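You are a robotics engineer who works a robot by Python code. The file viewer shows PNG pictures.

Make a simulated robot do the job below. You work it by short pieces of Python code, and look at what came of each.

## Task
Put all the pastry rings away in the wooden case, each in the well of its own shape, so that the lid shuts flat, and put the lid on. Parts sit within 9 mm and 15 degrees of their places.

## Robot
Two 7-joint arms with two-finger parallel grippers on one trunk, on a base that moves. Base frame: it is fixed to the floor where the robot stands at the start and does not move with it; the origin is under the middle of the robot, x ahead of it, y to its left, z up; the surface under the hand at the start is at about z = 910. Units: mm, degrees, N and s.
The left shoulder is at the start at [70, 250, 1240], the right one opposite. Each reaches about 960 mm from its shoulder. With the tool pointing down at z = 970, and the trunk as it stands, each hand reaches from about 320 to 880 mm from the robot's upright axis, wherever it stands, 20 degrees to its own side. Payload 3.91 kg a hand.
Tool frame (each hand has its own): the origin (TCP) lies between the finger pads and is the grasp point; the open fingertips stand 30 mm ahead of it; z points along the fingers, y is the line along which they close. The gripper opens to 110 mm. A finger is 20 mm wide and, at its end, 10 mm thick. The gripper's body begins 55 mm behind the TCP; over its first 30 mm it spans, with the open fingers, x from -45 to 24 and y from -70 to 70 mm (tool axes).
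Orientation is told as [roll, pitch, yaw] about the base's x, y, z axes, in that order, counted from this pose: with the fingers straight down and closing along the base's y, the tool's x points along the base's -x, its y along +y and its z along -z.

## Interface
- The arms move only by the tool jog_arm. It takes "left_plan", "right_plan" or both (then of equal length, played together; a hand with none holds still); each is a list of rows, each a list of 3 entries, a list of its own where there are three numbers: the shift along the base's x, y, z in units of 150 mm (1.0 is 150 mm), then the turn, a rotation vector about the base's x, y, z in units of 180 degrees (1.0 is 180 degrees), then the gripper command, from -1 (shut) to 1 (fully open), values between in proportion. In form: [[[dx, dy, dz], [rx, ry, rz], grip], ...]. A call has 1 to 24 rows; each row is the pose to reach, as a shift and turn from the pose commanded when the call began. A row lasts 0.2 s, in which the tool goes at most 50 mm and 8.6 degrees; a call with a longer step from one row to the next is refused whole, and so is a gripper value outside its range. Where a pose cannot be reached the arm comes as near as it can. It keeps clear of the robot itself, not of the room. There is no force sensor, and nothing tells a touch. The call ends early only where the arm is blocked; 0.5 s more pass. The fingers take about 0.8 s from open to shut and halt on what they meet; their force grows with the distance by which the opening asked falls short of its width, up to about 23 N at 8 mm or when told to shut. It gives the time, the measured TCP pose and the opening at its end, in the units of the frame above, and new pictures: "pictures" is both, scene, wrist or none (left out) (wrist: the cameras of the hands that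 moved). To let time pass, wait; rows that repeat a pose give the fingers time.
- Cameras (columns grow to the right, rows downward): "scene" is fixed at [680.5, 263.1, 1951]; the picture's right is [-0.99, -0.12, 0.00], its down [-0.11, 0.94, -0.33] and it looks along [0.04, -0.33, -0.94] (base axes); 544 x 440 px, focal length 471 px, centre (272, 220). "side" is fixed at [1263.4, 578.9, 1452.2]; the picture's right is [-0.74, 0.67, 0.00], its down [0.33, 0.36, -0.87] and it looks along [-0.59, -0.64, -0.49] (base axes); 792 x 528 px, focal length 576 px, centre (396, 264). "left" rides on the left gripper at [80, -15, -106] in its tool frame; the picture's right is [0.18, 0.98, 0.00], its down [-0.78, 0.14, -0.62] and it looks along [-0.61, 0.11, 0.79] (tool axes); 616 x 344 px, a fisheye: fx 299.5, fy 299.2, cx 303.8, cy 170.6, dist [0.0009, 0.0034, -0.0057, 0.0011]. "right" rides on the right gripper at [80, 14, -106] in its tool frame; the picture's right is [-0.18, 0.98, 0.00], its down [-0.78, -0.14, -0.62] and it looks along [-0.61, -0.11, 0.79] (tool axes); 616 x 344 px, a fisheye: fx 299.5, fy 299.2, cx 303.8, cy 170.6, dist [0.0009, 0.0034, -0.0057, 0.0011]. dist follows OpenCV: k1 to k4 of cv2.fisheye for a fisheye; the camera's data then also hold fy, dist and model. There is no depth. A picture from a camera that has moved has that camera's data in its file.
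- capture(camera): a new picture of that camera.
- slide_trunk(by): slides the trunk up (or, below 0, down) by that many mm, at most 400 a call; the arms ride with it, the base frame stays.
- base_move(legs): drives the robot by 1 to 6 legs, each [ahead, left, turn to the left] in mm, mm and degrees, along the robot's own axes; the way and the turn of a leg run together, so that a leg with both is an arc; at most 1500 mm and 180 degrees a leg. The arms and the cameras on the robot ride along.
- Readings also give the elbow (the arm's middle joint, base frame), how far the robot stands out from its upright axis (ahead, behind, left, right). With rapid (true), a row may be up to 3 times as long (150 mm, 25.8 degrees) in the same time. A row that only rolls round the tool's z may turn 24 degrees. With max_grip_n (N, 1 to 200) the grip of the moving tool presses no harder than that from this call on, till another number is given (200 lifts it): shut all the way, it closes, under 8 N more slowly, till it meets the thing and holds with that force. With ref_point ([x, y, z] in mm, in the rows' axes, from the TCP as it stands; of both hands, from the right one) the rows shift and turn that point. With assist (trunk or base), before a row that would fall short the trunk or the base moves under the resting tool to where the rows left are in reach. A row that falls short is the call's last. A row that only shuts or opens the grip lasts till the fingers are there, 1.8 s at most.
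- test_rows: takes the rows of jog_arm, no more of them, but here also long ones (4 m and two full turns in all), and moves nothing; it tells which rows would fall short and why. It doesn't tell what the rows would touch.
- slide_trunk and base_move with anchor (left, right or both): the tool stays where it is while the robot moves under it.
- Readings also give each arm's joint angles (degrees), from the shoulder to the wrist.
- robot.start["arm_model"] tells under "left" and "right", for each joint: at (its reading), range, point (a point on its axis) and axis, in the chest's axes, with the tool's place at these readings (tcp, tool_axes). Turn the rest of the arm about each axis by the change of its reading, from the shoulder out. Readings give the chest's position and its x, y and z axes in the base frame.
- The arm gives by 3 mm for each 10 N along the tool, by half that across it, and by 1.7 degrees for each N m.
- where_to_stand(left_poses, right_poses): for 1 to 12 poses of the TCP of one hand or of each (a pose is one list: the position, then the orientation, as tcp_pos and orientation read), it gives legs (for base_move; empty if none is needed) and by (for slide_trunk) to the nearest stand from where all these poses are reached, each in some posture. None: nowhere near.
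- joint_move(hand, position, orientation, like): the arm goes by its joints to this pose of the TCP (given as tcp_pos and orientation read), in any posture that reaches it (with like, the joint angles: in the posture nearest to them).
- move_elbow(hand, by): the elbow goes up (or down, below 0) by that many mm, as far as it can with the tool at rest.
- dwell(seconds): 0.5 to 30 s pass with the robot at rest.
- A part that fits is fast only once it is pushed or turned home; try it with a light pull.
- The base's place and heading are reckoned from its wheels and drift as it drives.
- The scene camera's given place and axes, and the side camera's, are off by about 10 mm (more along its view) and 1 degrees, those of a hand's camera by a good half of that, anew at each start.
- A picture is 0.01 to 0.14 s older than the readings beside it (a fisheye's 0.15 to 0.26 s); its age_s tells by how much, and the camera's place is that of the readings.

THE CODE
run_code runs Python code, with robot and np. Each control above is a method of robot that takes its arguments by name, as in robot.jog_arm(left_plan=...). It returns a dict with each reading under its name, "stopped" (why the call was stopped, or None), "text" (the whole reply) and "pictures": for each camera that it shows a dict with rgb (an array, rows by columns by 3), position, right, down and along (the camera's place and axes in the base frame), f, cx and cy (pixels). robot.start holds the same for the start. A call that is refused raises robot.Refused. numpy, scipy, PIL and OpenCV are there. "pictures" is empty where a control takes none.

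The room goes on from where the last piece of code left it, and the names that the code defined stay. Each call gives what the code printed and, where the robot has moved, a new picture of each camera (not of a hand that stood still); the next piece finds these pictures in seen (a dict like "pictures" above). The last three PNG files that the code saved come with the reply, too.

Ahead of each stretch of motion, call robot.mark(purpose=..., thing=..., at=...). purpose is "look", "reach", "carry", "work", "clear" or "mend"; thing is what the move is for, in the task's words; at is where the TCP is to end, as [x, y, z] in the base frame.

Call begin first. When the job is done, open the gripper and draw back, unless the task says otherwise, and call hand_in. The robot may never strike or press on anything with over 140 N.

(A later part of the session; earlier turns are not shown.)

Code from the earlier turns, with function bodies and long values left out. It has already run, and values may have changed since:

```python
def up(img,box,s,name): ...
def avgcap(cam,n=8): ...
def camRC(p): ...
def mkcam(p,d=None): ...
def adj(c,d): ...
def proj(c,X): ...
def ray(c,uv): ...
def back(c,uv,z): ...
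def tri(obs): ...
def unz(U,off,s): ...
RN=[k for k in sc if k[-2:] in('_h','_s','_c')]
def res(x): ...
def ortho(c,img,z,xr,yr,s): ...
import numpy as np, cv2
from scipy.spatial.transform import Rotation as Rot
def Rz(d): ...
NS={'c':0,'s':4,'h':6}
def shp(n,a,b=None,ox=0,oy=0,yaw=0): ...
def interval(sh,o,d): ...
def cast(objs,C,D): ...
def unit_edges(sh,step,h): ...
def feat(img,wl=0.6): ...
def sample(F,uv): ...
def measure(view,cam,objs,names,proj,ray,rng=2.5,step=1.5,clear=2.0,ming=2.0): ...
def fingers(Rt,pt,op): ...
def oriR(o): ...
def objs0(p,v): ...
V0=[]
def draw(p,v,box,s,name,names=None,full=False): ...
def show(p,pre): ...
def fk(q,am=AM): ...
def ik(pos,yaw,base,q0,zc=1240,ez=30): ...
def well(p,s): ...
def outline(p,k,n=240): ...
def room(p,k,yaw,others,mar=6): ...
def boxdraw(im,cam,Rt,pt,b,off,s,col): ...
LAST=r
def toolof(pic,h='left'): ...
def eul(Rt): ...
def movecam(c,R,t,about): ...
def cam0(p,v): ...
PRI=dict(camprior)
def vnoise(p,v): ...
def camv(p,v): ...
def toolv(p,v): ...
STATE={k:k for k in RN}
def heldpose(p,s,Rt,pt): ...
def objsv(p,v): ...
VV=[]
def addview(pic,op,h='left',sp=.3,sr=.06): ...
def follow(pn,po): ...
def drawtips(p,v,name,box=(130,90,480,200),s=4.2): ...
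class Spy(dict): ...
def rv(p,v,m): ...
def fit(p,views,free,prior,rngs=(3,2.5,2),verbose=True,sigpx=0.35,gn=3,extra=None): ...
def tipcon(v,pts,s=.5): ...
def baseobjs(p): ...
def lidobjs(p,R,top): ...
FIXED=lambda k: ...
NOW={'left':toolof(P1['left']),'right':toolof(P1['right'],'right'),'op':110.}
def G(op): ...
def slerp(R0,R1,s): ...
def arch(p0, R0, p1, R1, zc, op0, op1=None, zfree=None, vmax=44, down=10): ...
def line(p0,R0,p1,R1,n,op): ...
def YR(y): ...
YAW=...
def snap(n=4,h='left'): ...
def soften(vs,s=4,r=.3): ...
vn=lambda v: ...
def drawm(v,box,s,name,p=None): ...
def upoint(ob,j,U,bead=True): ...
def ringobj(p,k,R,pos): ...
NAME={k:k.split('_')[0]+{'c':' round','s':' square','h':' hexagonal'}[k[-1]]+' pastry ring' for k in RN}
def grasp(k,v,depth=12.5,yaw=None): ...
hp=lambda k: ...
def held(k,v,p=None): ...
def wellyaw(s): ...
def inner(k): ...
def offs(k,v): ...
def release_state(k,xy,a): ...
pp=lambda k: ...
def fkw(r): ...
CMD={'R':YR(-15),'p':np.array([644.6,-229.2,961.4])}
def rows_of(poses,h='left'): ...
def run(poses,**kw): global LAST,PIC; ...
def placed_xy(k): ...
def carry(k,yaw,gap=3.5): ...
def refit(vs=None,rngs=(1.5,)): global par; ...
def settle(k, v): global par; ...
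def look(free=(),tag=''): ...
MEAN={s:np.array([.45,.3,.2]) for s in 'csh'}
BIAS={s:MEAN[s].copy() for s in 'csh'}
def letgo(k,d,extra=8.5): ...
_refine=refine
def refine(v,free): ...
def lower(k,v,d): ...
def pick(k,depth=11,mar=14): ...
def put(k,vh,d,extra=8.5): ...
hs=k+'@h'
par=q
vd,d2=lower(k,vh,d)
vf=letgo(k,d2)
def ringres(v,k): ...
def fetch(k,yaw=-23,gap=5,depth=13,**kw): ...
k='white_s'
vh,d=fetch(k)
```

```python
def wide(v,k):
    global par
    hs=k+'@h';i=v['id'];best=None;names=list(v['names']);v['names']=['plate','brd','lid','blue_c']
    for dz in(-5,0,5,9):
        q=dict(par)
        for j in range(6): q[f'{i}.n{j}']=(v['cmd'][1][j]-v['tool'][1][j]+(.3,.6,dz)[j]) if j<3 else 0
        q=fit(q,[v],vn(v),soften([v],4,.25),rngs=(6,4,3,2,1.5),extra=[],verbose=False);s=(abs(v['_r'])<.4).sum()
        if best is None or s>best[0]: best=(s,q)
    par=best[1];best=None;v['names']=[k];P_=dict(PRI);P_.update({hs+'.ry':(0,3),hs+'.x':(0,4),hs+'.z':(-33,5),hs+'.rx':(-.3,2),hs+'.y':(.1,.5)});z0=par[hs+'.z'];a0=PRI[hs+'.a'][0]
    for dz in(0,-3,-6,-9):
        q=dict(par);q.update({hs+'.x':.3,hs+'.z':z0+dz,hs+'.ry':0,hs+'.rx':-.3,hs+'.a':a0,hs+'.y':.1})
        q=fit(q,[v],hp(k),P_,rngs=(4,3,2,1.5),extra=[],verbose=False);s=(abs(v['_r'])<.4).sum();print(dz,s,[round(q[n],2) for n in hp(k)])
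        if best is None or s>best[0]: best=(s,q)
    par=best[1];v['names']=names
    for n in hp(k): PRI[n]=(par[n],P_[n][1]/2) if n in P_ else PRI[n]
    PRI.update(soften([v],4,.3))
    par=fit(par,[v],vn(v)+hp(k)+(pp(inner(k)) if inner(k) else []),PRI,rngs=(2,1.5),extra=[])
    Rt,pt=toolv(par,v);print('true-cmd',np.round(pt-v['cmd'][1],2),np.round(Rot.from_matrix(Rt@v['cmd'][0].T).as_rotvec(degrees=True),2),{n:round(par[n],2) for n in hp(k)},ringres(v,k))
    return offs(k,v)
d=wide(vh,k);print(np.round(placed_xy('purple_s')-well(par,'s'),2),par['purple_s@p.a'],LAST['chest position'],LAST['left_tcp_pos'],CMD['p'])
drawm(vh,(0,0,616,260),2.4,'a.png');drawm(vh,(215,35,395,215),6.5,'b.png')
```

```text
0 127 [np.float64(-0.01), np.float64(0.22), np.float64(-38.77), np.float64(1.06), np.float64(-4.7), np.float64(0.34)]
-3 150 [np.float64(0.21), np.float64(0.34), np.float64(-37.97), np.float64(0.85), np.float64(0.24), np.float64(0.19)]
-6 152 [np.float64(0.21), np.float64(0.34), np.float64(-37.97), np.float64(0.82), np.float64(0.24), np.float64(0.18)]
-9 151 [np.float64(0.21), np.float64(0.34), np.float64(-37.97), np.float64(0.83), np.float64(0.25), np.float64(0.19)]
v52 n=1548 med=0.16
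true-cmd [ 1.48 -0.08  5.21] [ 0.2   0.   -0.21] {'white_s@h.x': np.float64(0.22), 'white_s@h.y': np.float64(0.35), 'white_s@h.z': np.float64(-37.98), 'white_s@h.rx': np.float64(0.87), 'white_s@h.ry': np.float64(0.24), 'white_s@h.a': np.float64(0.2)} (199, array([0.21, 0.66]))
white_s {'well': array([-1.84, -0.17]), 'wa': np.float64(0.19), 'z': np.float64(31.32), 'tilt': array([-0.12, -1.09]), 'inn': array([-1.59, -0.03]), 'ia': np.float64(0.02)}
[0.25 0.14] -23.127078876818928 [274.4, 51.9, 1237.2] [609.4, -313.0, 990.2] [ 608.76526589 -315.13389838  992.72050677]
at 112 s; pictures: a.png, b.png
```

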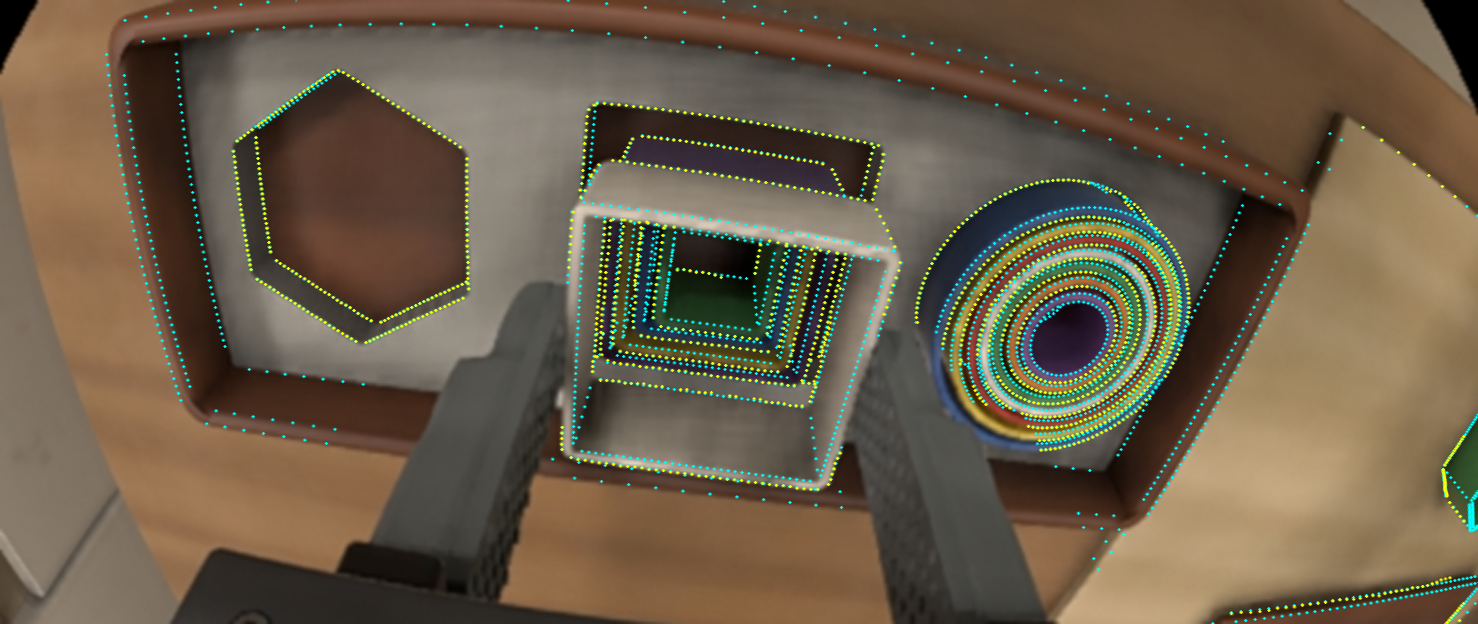

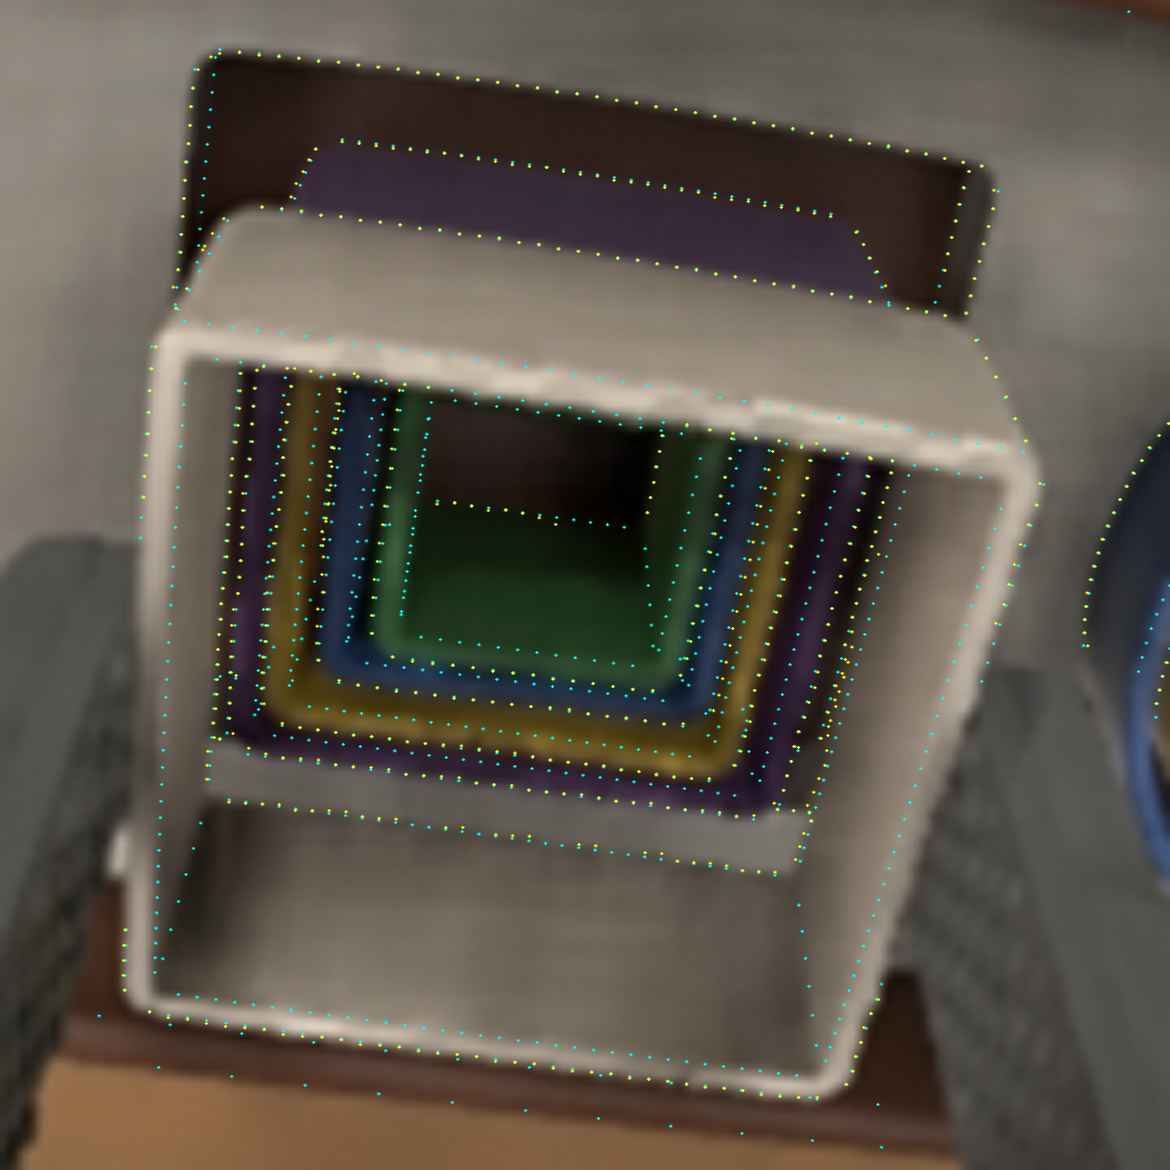

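```python
PIC=snap(4);print(np.abs(PIC['flt']-vh['img']).mean(),PIC['age_s'],np.round(toolof(PIC)[1],1))
print([ (v['tag'][:5],round(float(v['tool'][1][2]-v['cmd'][1][2]),1),round(float(toolv(par,v)[1][2]-v['cmd'][1][2]),1)) for v in VV[11:] if 'cmd' in v])
sd_=avgcap('side',3)
def sideview(pic,v,dz=0):
    w=dict(v);w['img']=(255*(pic['rgb']/255.)**.7).astype(np.uint8);cam=cam0(par,V0[1]);w['camf']=lambda p,v:cam;w['tool']=(v['tool'][0],v['tool'][1]+[0,0,dz]);return w
draw(par,sideview(sd_,vh),(295,180,385,260),12,'a.png',names=['white_s','plate','blue_c']);draw(par,sideview(sd_,vh,-7),(295,180,385,260),12,'b.png',names=['white_s','plate','blue_c'])
up(np.hstack([VV[51]['img'][40:240,190:410],PIC['rgb'][40:240,190:410]]),(0,0,440,200),3.4,'c.png')
```

```text
1.6170849 0.243 [ 609.1 -312.9  991.7]
[('grasp', -1.6, -2.8), ('hover', -0.7, -1.0), ('down ', 0.1, 0.5), ('free ', -1.3, -1.5), ('grasp', -1.1, -1.3), ('hover', 0.3, 0.8), ('down ', 1.1, 0.0), ('free ', 0.2, -0.5), ('grasp', 0.3, -0.1), ('hover', -1.5, 0.4), ('hover', -1.5, 0.4), ('down ', -0.1, 3.0), ('down ', -0.1, 2.9), ('free ', -0.2, -1.3), ('grasp', -0.9, -1.4), ('hover', -1.6, 4.0), ('down ', 2.4, 1.1), ('free ', -0.0, -0.7), ('grasp', -0.3, -1.7), ('hover', -2.2, -2.6), ('down ', 1.7, 3.0), ('free ', -1.1, 0.3), ('grasp', -1.7, -0.9), ('hover', -1.1, -1.2), ('down ', 0.9, 0.2), ('free ', -0.9, -3.4), ('grasp', -1.4, -1.9), ('hover', -0.8, 0.2), ('down ', 2.7, 0.8), ('free ', -0.3, -1.6), ('grasp', 0.3, -0.6), ('hover', 0.8, 0.6), ('hover', 0.8, 0.6), ('hover', -2.4, -3.8), ('down ', 0.4, -0.5), ('free ', -1.7, -2.8), ('grasp', -1.4, -1.9), ('hover', -1.8, -2.4), ('down ', 0.1, -0.8), ('free ', -0.2, -0.9), ('grasp', -1.3, -1.1), ('hover', -1.0, 5.2)]
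side noise 0.5407712
at 112 s; pictures: a.png, b.png, c.png
```

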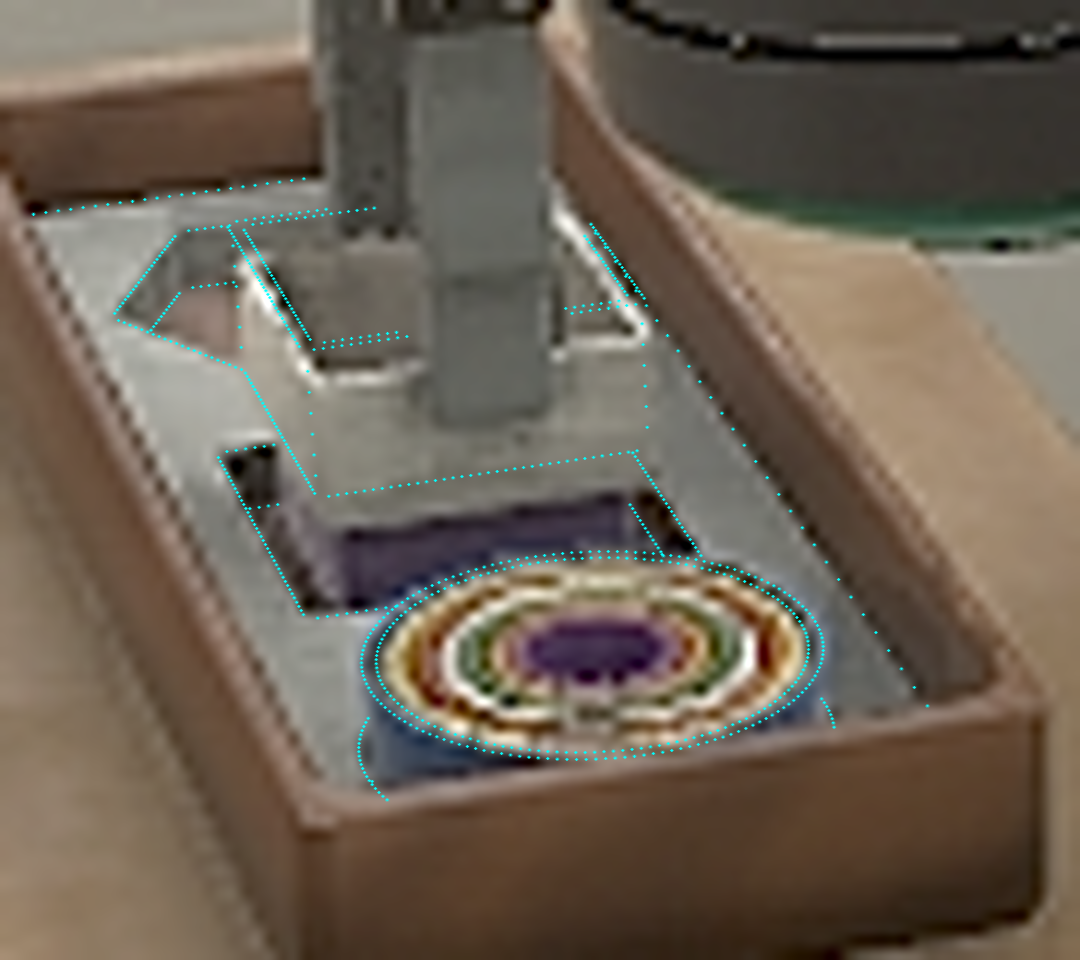

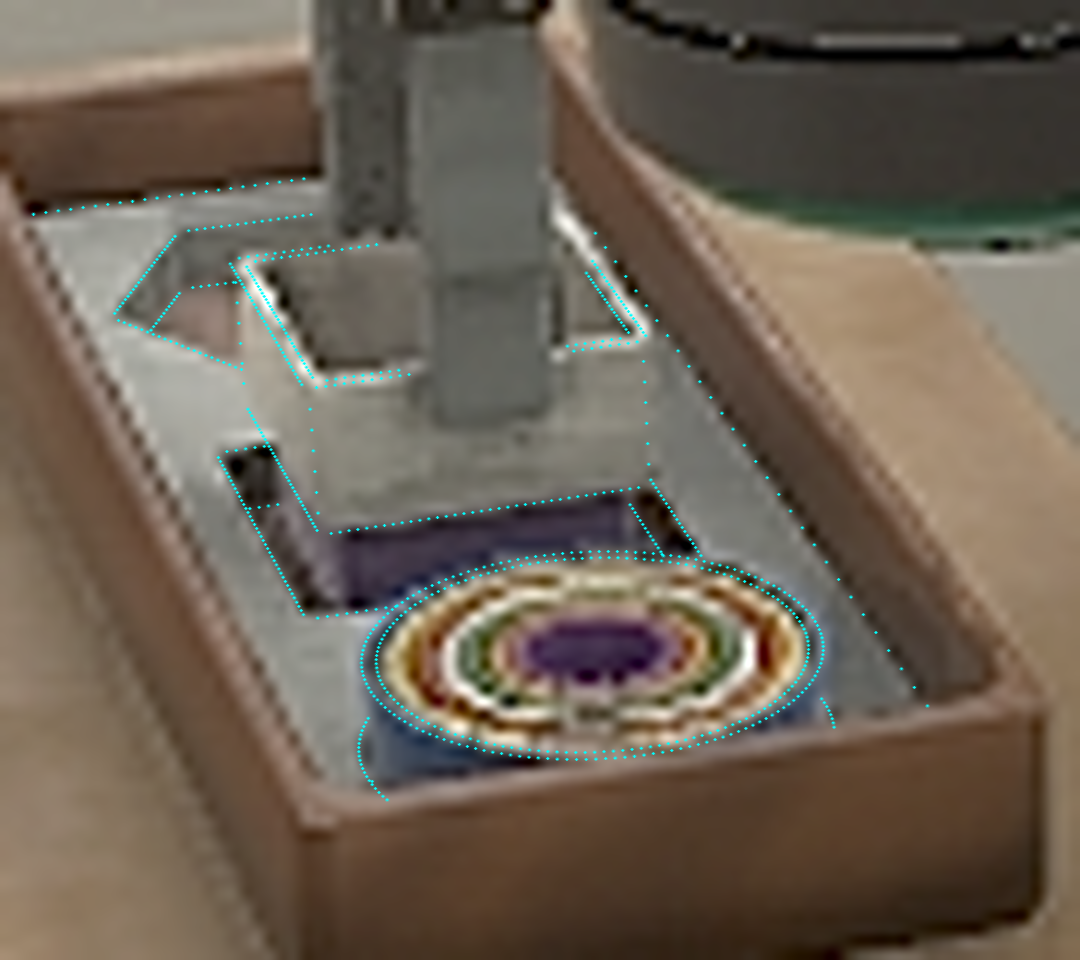

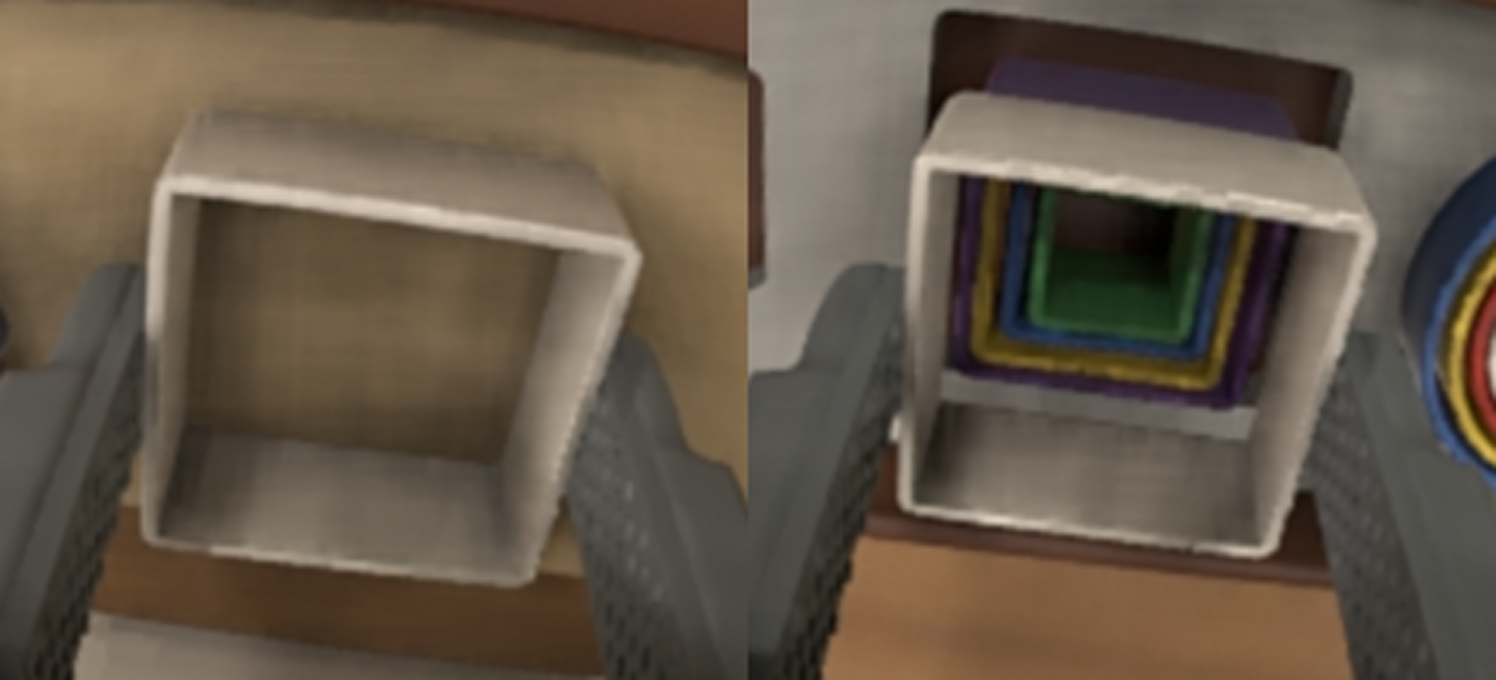

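```python
def after_lower(k):
    hs=k+'@h';before={n:par[n] for n in hp(k)};inn=inner(k)
    PRI[hs+'.z']=(par[hs+'.z'],1.0);PRI[hs+'.ry']=(par[hs+'.ry'],1.5)
    v=look(hp(k)+(pp(inn) if inn else []),'down '+k)
    slip=max(abs(par[n]-before[n]) for n in before);d2=settle(k,v)
    d2['slip']=slip;d2['med']=np.median(abs(v['_r']));print('  slip',round(slip,2),'ring edges',ringres(v,k));return v,d2
R0,p0=CMD['R'],CMD['p'].copy();e=np.array([-.6,-.6]);Z=24.5
pl=[(p0+np.r_[e*f,-z],Rz(.15*f)@R0,NOW['cmd']) for z,f in[(6,.5),(15,1),(Z-3,1),(Z-.5,1),(Z,1)]]
robot.mark(purpose='carry',thing=NAME[k],at=pl[-1][0].round().tolist())
run(pl);vd,d2=after_lower(k);drawm(vd,(170,10,430,230),4.5,'a.png')
```

```text
rows 5 t 113.0 open 59.2 elbow [766.8, 22.8, 1184.6] q [82.4, -7.2, -94.0, 85.7, -97.3, 86.4, -84.7]
  v53 down white_s n=1366 med=0.15 true-cmd [-0.35  0.69 -0.23] [ 0.09  0.1  -0.37] {'white_s@h.x': 0.17, 'white_s@h.y': 0.17, 'white_s@h.z': -37.86, 'white_s@h.rx': 0.67, 'white_s@h.ry': 0.28, 'white_s@h.a': 0.16, 'purple_s@p.x': 609.31, 'purple_s@p.y': -314.68, 'purple_s@p.a': -23.12}
white_s {'well': array([ 0.79, -0.06]), 'wa': np.float64(0.23), 'z': np.float64(1.43), 'tilt': array([ 0.08, -0.83]), 'inn': array([1.33, 0.02]), 'ia': np.float64(0.07)}
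  slip 0.2 ring edges (143, array([0.15, 0.53]))
at 113 s; pictures: scene, left, side, a.png
```

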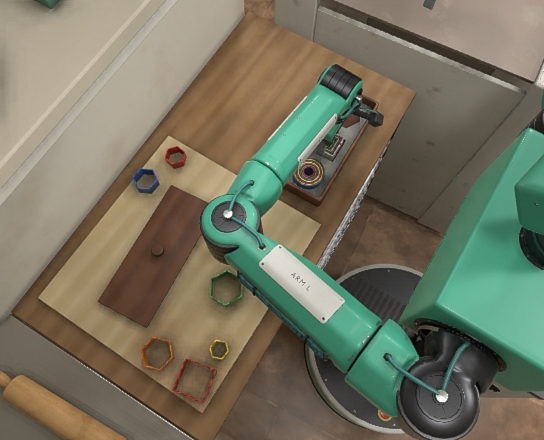

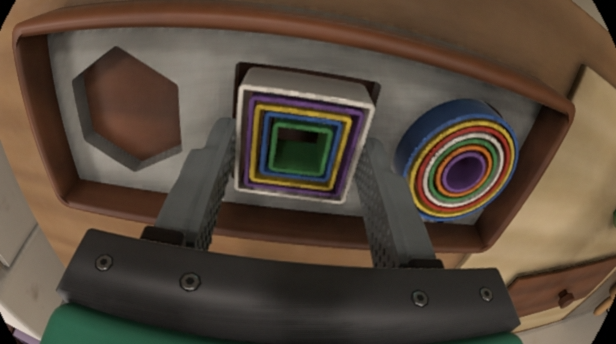

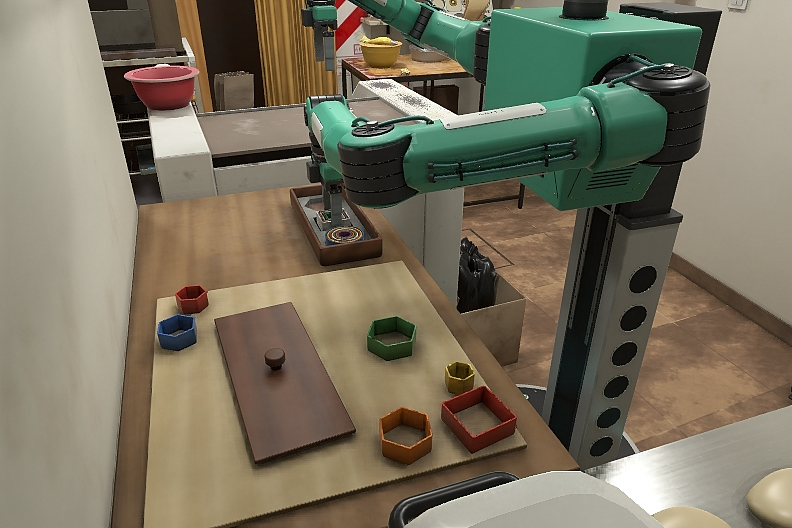

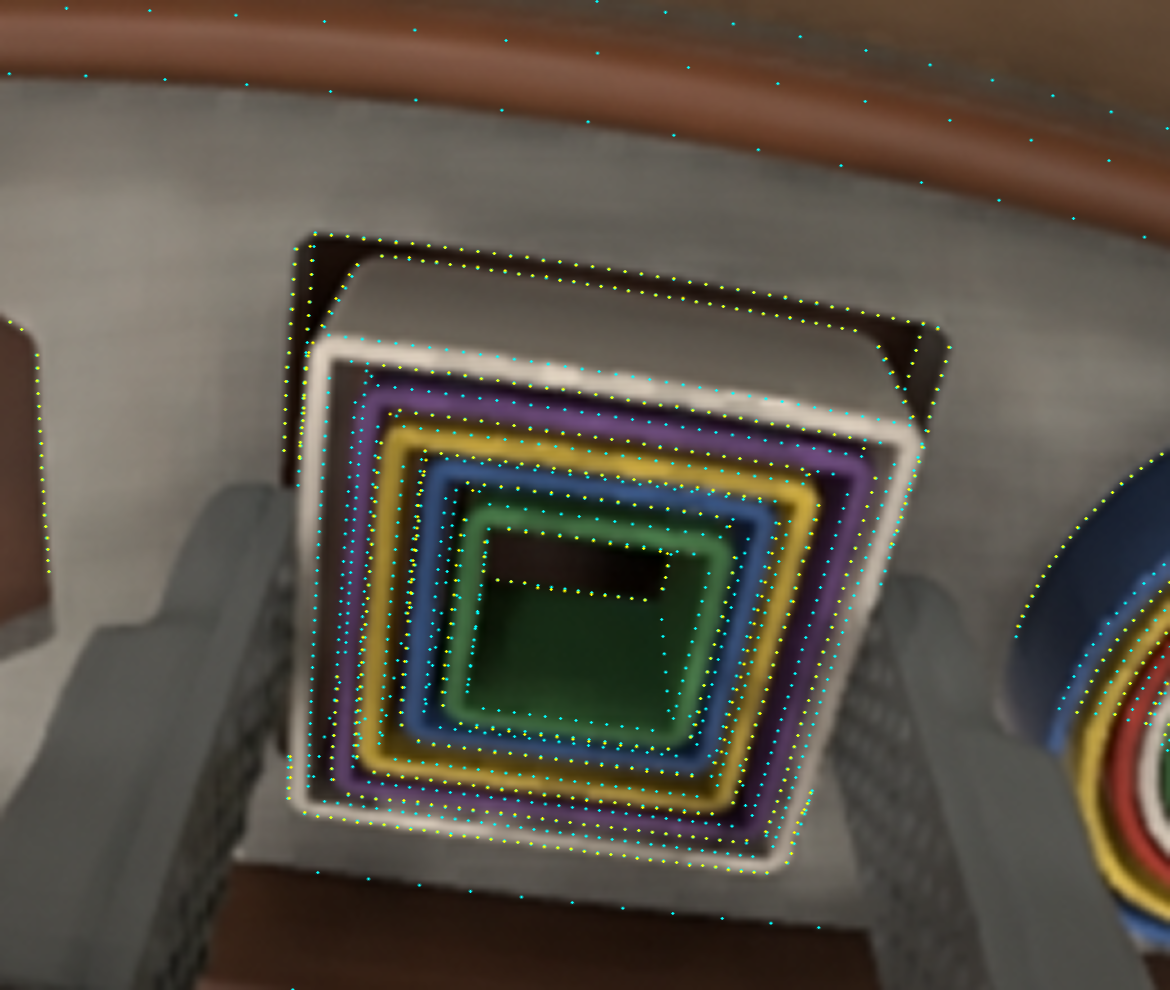

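```python
vf=letgo(k,d2);drawm(vf,(170,10,430,230),4.5,'a.png')
def carry(k,yaw,gap=8):
    s=k[-1];hs=k+'@h';n=NS[s];inn=inner(k)
    if n:
        y=wellyaw(s)
        if inn: y+=.6*((par[STATE[inn]+'.a']-y+180/n)%(360/n)-180/n)
        yaw+=(y-par[hs+'.a']-yaw+180/n)%(360/n)-180/n
    R1=YR(yaw);R,c=heldpose(par,hs,R1,np.zeros(3));bot=c-R[:,2]*par['h']/2
    aim=placed_xy(inn) if inn else well(par,s)
    tgt=np.r_[aim,par['case.zf']+par['h']+gap]-bot-BIAS[s]
    pl=arch(CMD['p'],CMD['R'],tgt,R1,1028,NOW['cmd'],zfree=CMD['p'][2]+42,down=12)
    robot.mark(purpose='carry',thing=NAME[k],at=(tgt-[0,0,par['h']+gap]).round().tolist())
    run(pl+pl[-1:]);b={n:par[n] for n in hp(k)};v=look(hp(k),'hover '+k);v['held0']=b;return v
def fetch(k,yaw=-23,gap=8,depth=13,**kw):
    vg=pick(k,depth=depth,**kw);n0=ringres(vg,k);print('  ring edges',n0)
    vh=carry(k,yaw,gap=gap);b=vh['held0'];mv=max(abs(par[n]-b[n]) for n in b);n1=ringres(vh,k);print('  ring edges',n1,'moved in hand',round(mv,2))
    if n1[0]<.9*n0[0] or mv>1.2 or np.median(abs(vh['_r']))>.2: par.update(b);d=wide(vh,k)
    else: d=settle(k,vh)
    drawm(vh,(170,10,430,230),4.5,'b.png');return vh,d
MEAN['s']=np.array([.3,.7,-1.8]);BIAS['s']=MEAN['s'].copy()
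k='red_s';print(room(par,k,-13,[j for j in RN if STATE[j]==j],6.5));vh,d=fetch(k,depth=12.5,mar=13)
```

```text
rows 1 t 113.5 open 66.2 elbow [766.8, 22.8, 1184.6] q [82.4, -7.2, -93.9, 85.6, -97.2, 86.4, -84.3]
  v54 free white_s n=1353 med=0.16 true-cmd [ 0.36  0.85 -1.64] [0.07 0.11 0.17] {'white_s@p.x': 608.28, 'white_s@p.y': -314.28, 'white_s@p.a': -22.99, 'purple_s@p.x': 609.48, 'purple_s@p.y': -314.71, 'purple_s@p.a': -23.35}
  off centre [-0.49  0.48] -0.04
6.699527023352143
rows 21 t 119.1 open 67.5 elbow [661.5, 589.6, 1226.1] q [77.1, 85.4, -91.7, 125.4, -99.4, 78.9, -127.1]
  v55 grasp red_s n=531 med=0.19 true-cmd [-0.14  1.72 -0.52] [ 0.14  0.27 -0.37] {'red_s@h.x': 0.83, 'red_s@h.y': 0.11, 'red_s@h.z': -31.29, 'red_s@h.rx': -0.09, 'red_s@h.ry': -0.29, 'red_s@h.a': 0.23}
  bottom over board 0.44
  ring edges (252, array([0.16, 0.39]))
rows 20 t 124.0 open 67.5 elbow [765.9, 22.5, 1200.4] q [84.7, -7.3, -92.3, 86.3, -95.2, 88.1, -84.4]
  v56 hover red_s n=1628 med=0.19 true-cmd [-0.14 -0.48 -2.27] [ 0.23 -0.14 -0.18] {'red_s@h.x': 0.89, 'red_s@h.y': 0.17, 'red_s@h.z': -31.26, 'red_s@h.rx': -0.12, 'red_s@h.ry': -0.34, 'red_s@h.a': 0.16}
  ring edges (262, array([0.16, 0.44])) moved in hand 0.06
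red_s {'well': array([0.59, 0.53]), 'wa': np.float64(0.24), 'z': np.float64(34.85), 'tilt': array([-0.52,  0.  ]), 'inn': array([0.1 , 1.01]), 'ia': np.float64(0.2)}
at 124 s; pictures: scene, left, side, a.png, b.png
```

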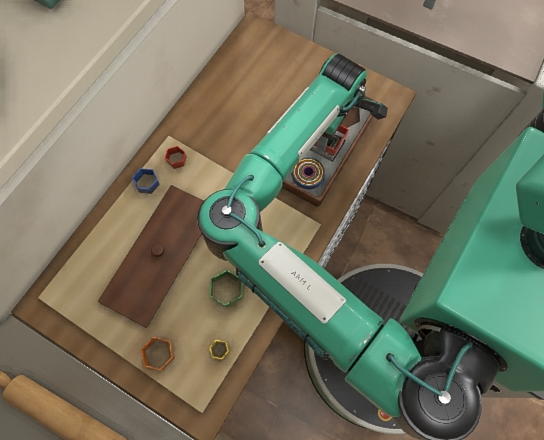

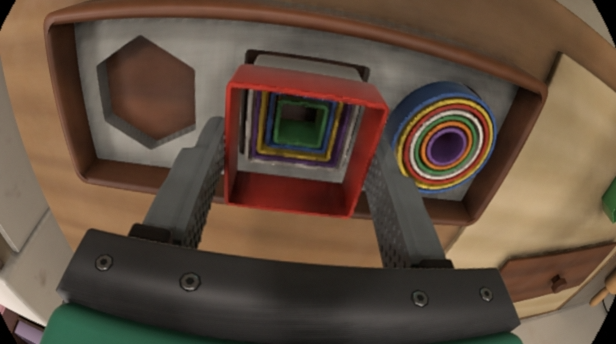

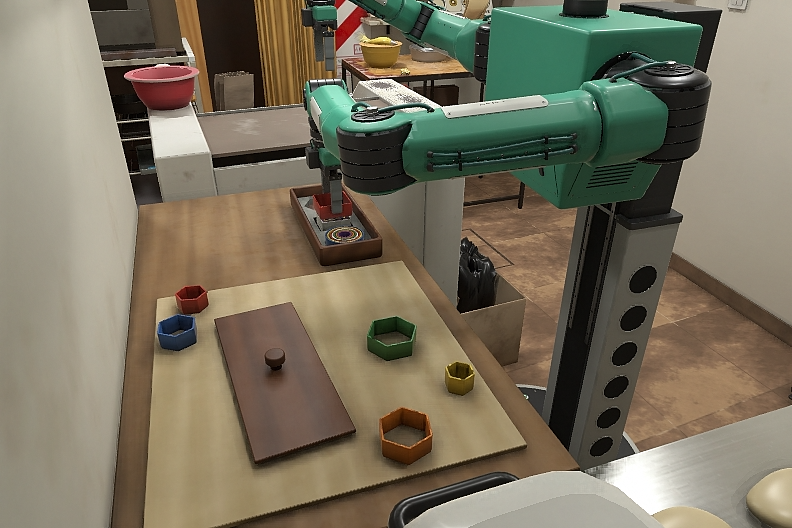

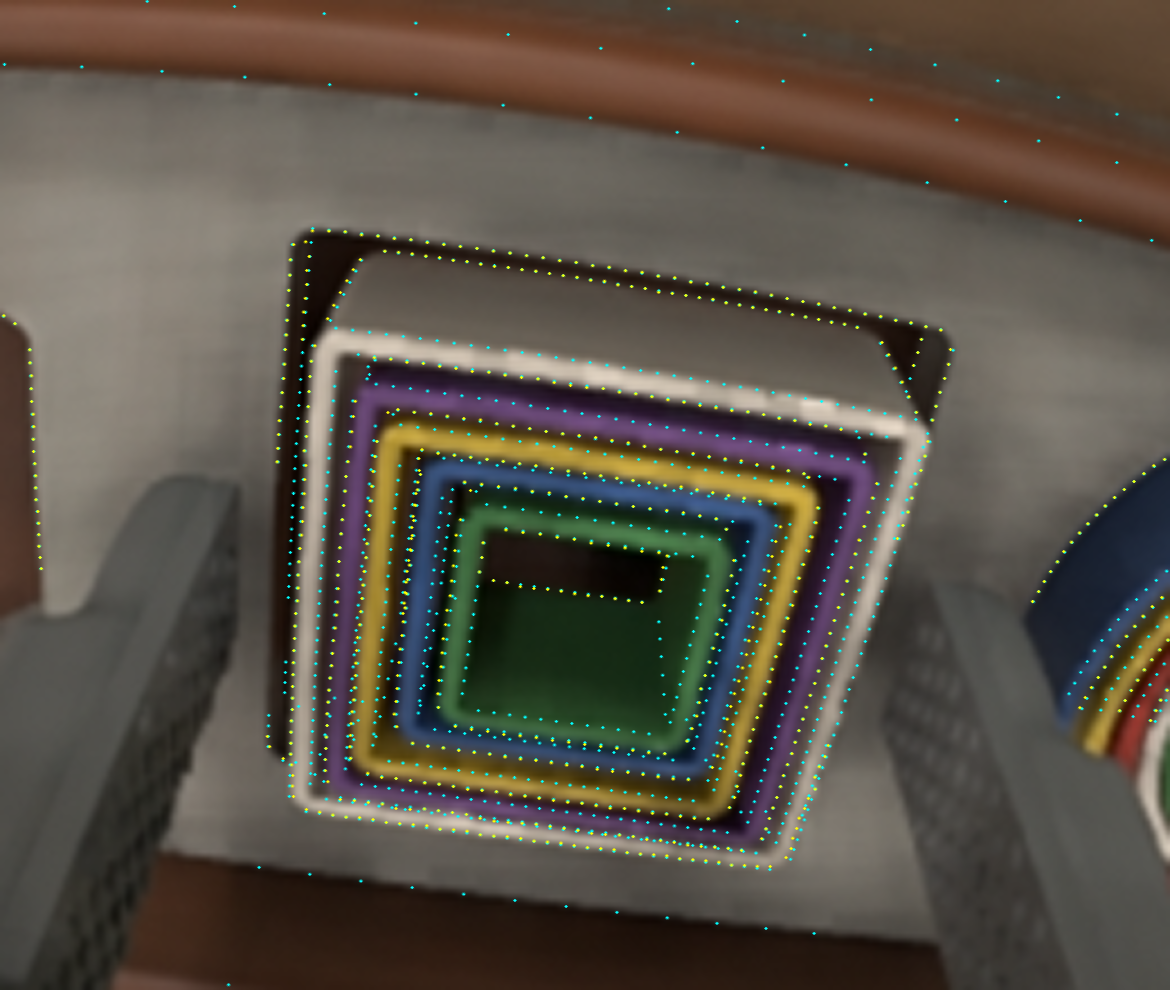

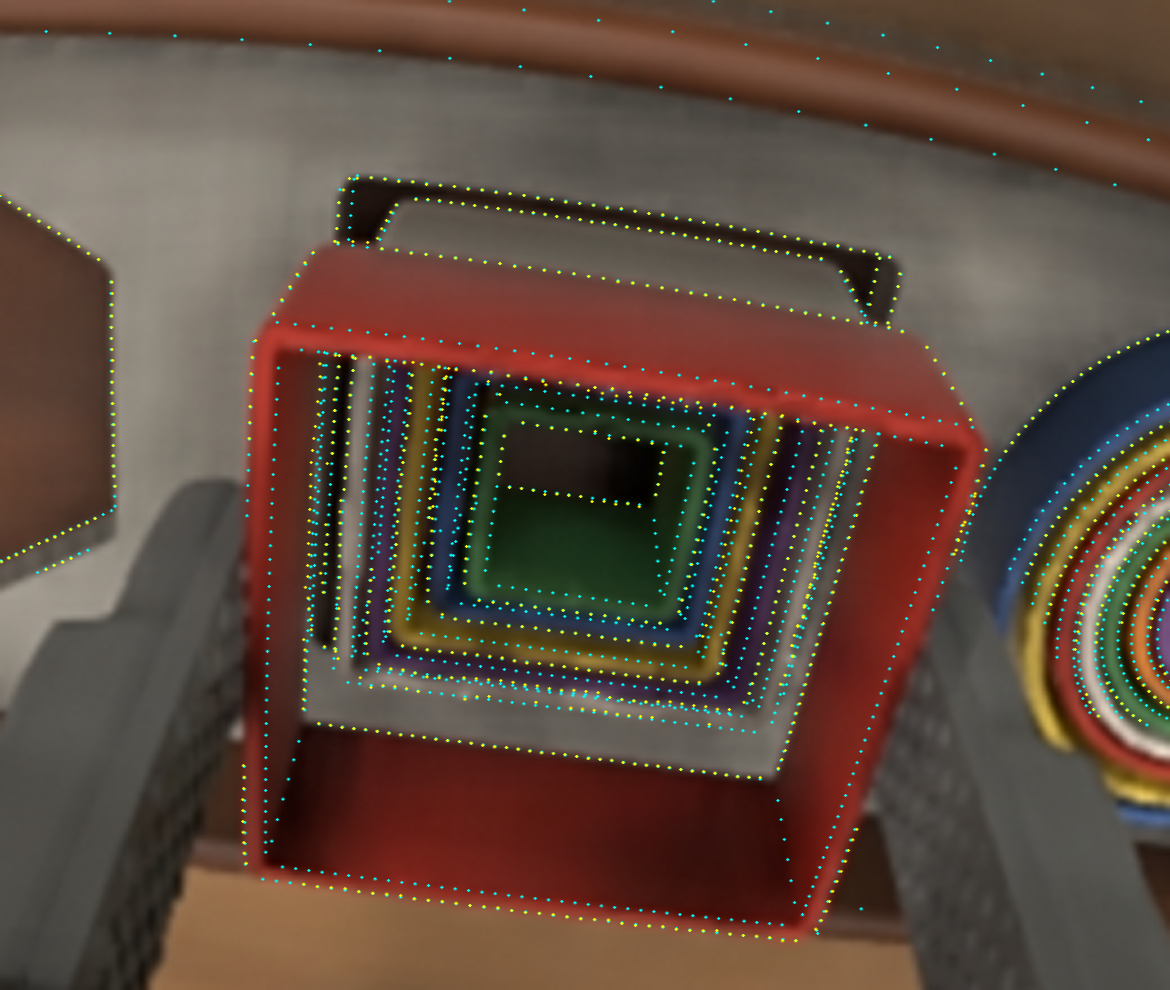

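```python
def lower(k,v,d):
    R0,p0=CMD['R'],CMD['p'].copy();op=NOW['cmd'];h=par['h'];inn=inner(k)
    dev=(toolv(par,v)[1]-p0)-MEAN[k[-1]]     # part of the arm's present error that will fade
    e1,a1=(d['inn'],d['ia']) if inn else (d['well'],d['wa']);e2,a2=d['well'],d['wa'];gap=d['z']-h
    e1=e1+.5*dev[:2];e2=e2+.7*dev[:2];Z=d['z']-.8*dev[2]+.2;g=gap-.6*dev[2]
    steps=[(max(g*.45,.5),0),(g+6,.2),(g+14,1),(Z-5,1),(Z-1,1),(Z,1)]
    pl=[(p0+np.r_[e1+(e2-e1)*f,-z],Rz(a1+(a2-a1)*f)@R0,op) for z,f in steps]
    robot.mark(purpose='carry',thing=NAME[k],at=pl[-1][0].round().tolist())
    run(pl);return after_lower(k)
vd,d2=lower(k,vh,d);drawm(vd,(170,10,430,230),4.5,'a.png')
```

```text
rows 6 t 125.5 open 67.5 elbow [766.2, 23.5, 1183.2] q [82.1, -7.3, -95.0, 85.5, -97.6, 85.5, -84.4]
  v57 down red_s n=1378 med=0.14 true-cmd [ 0.5   0.52 -0.39] [ 0.2   0.04 -0.11] {'red_s@h.x': 1.0, 'red_s@h.y': 0.11, 'red_s@h.z': -31.29, 'red_s@h.rx': -0.2, 'red_s@h.ry': -0.27, 'red_s@h.a': 0.14, 'white_s@p.x': 608.38, 'white_s@p.y': -314.26, 'white_s@p.a': -22.97}
red_s {'well': array([-0.19, -0.05]), 'wa': np.float64(-0.02), 'z': np.float64(1.41), 'tilt': array([-0.2 ,  0.11]), 'inn': array([-0.58,  0.45]), 'ia': np.float64(-0.04)}
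  slip 0.21 ring edges (121, array([0.13, 0.34]))
at 126 s; pictures: scene, left, side, a.png
```

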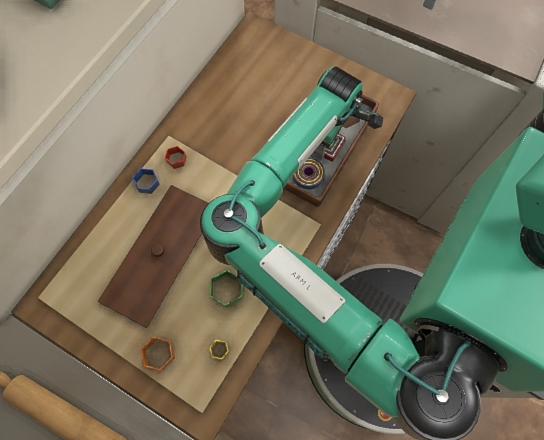

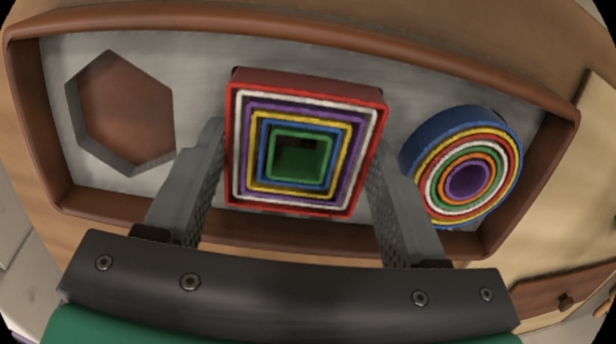

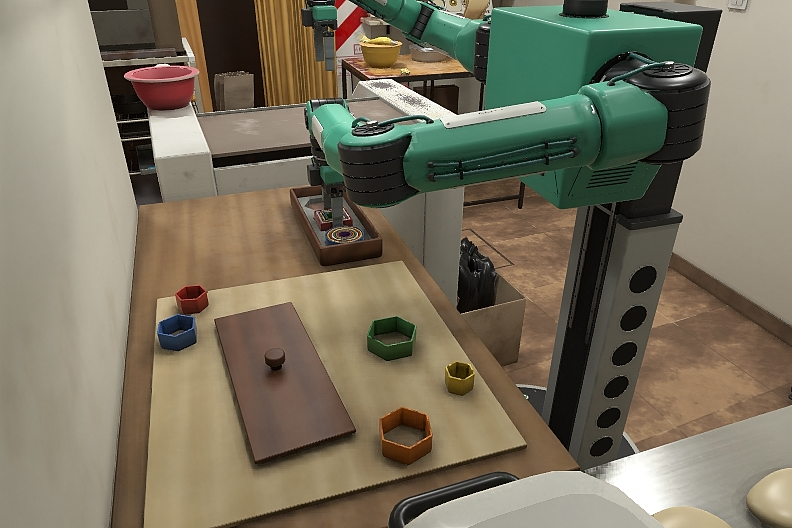

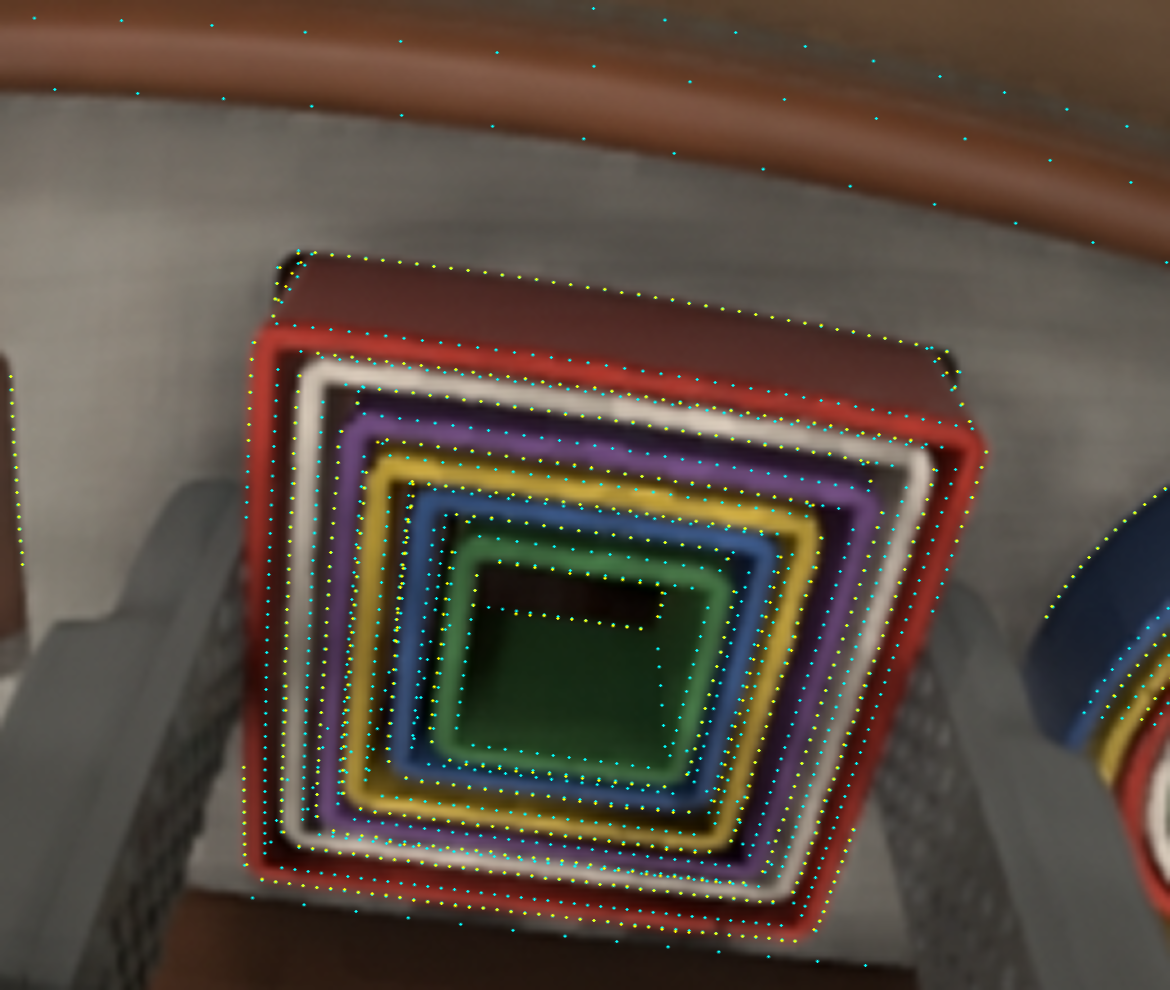

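```python
vf=letgo(k,d2,8);drawm(vf,(170,10,430,230),4.5,'a.png')
tr=robot.test_rows(left_plan=rows_of([(CMD['p']+[0,0,60],CMD['R'],NOW['cmd']),([*well(par,'h'),1030],YR(-23),40),([*well(par,'h'),955],YR(-23),40)]))['text'];print(tr)
assert 'every row is in reach' in tr
def refine(v,free):
    kk=v['tag'].split()[-1]
    for j in RN:
        if v['state'][j].endswith('@p') and kk in RN and j not in(kk,inner(kk)): v['ow'][j]=.25 if j[-1]==kk[-1] else (.6 if j in('red_s','blue_c') else .15)
    v['ow']['plate']=1.5
    _refine(v,free)
MEAN['h']=np.array([.3,.6,-1.8]);BIAS['h']=MEAN['h'].copy()
k='yellow_h';YAW[k]=-2;vh,d=fetch(k,gap=5);drawm(vh,(0,0,616,260),2.4,'c.png')
```

```text
rows 1 t 126.1 open 74.2 elbow [766.2, 23.5, 1183.2] q [82.1, -7.3, -95.0, 85.5, -97.5, 85.6, -84.4]
  v58 free red_s n=1354 med=0.14 true-cmd [ 0.05  0.41 -1.65] [ 0.23  0.09 -0.1 ] {'red_s@p.x': 608.49, 'red_s@p.y': -314.21, 'red_s@p.a': -22.84, 'white_s@p.x': 608.42, 'white_s@p.y': -314.29, 'white_s@p.a': -23.09}
  off centre [-0.28  0.55] 0.11
every row is in reach
rows 20 t 131.5 open 35.3 elbow [701.9, 558.4, 1220.7] q [78.4, 77.1, -93.8, 131.2, -102.2, 80.7, -102.2]
  v59 grasp yellow_h n=293 med=0.12 true-cmd [-0.26  1.06 -0.5 ] [ 0.43  0.08 -0.33] {'yellow_h@h.x': 0.59, 'yellow_h@h.y': 0.14, 'yellow_h@h.z': -31.72, 'yellow_h@h.rx': -0.36, 'yellow_h@h.ry': 0.8, 'yellow_h@h.a': -29.82}
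  bottom over board -0.45
  ring edges (39, array([0.16, 0.52]))
rows 21 t 136.6 open 35.2 elbow [695.4, -53.5, 1207.9] q [85.2, -22.6, -93.2, 65.4, -93.5, 87.0, -89.5]
  v60 hover yellow_h n=1536 med=0.18 true-cmd [-0.74 -0.26 -2.87] [ 0.18 -0.04  0.15] {'yellow_h@h.x': 0.53, 'yellow_h@h.y': 0.14, 'yellow_h@h.z': -31.34, 'yellow_h@h.rx': -0.4, 'yellow_h@h.ry': 0.46, 'yellow_h@h.a': -29.82}
  ring edges (77, array([0.19, 0.39])) moved in hand 0.38
yellow_h {'well': array([1.01, 0.73]), 'wa': np.float64(-0.15), 'z': np.float64(31.87), 'tilt': array([0.55, 0.01])}
at 137 s; pictures: scene, left, side, a.png, b.png, c.png
```

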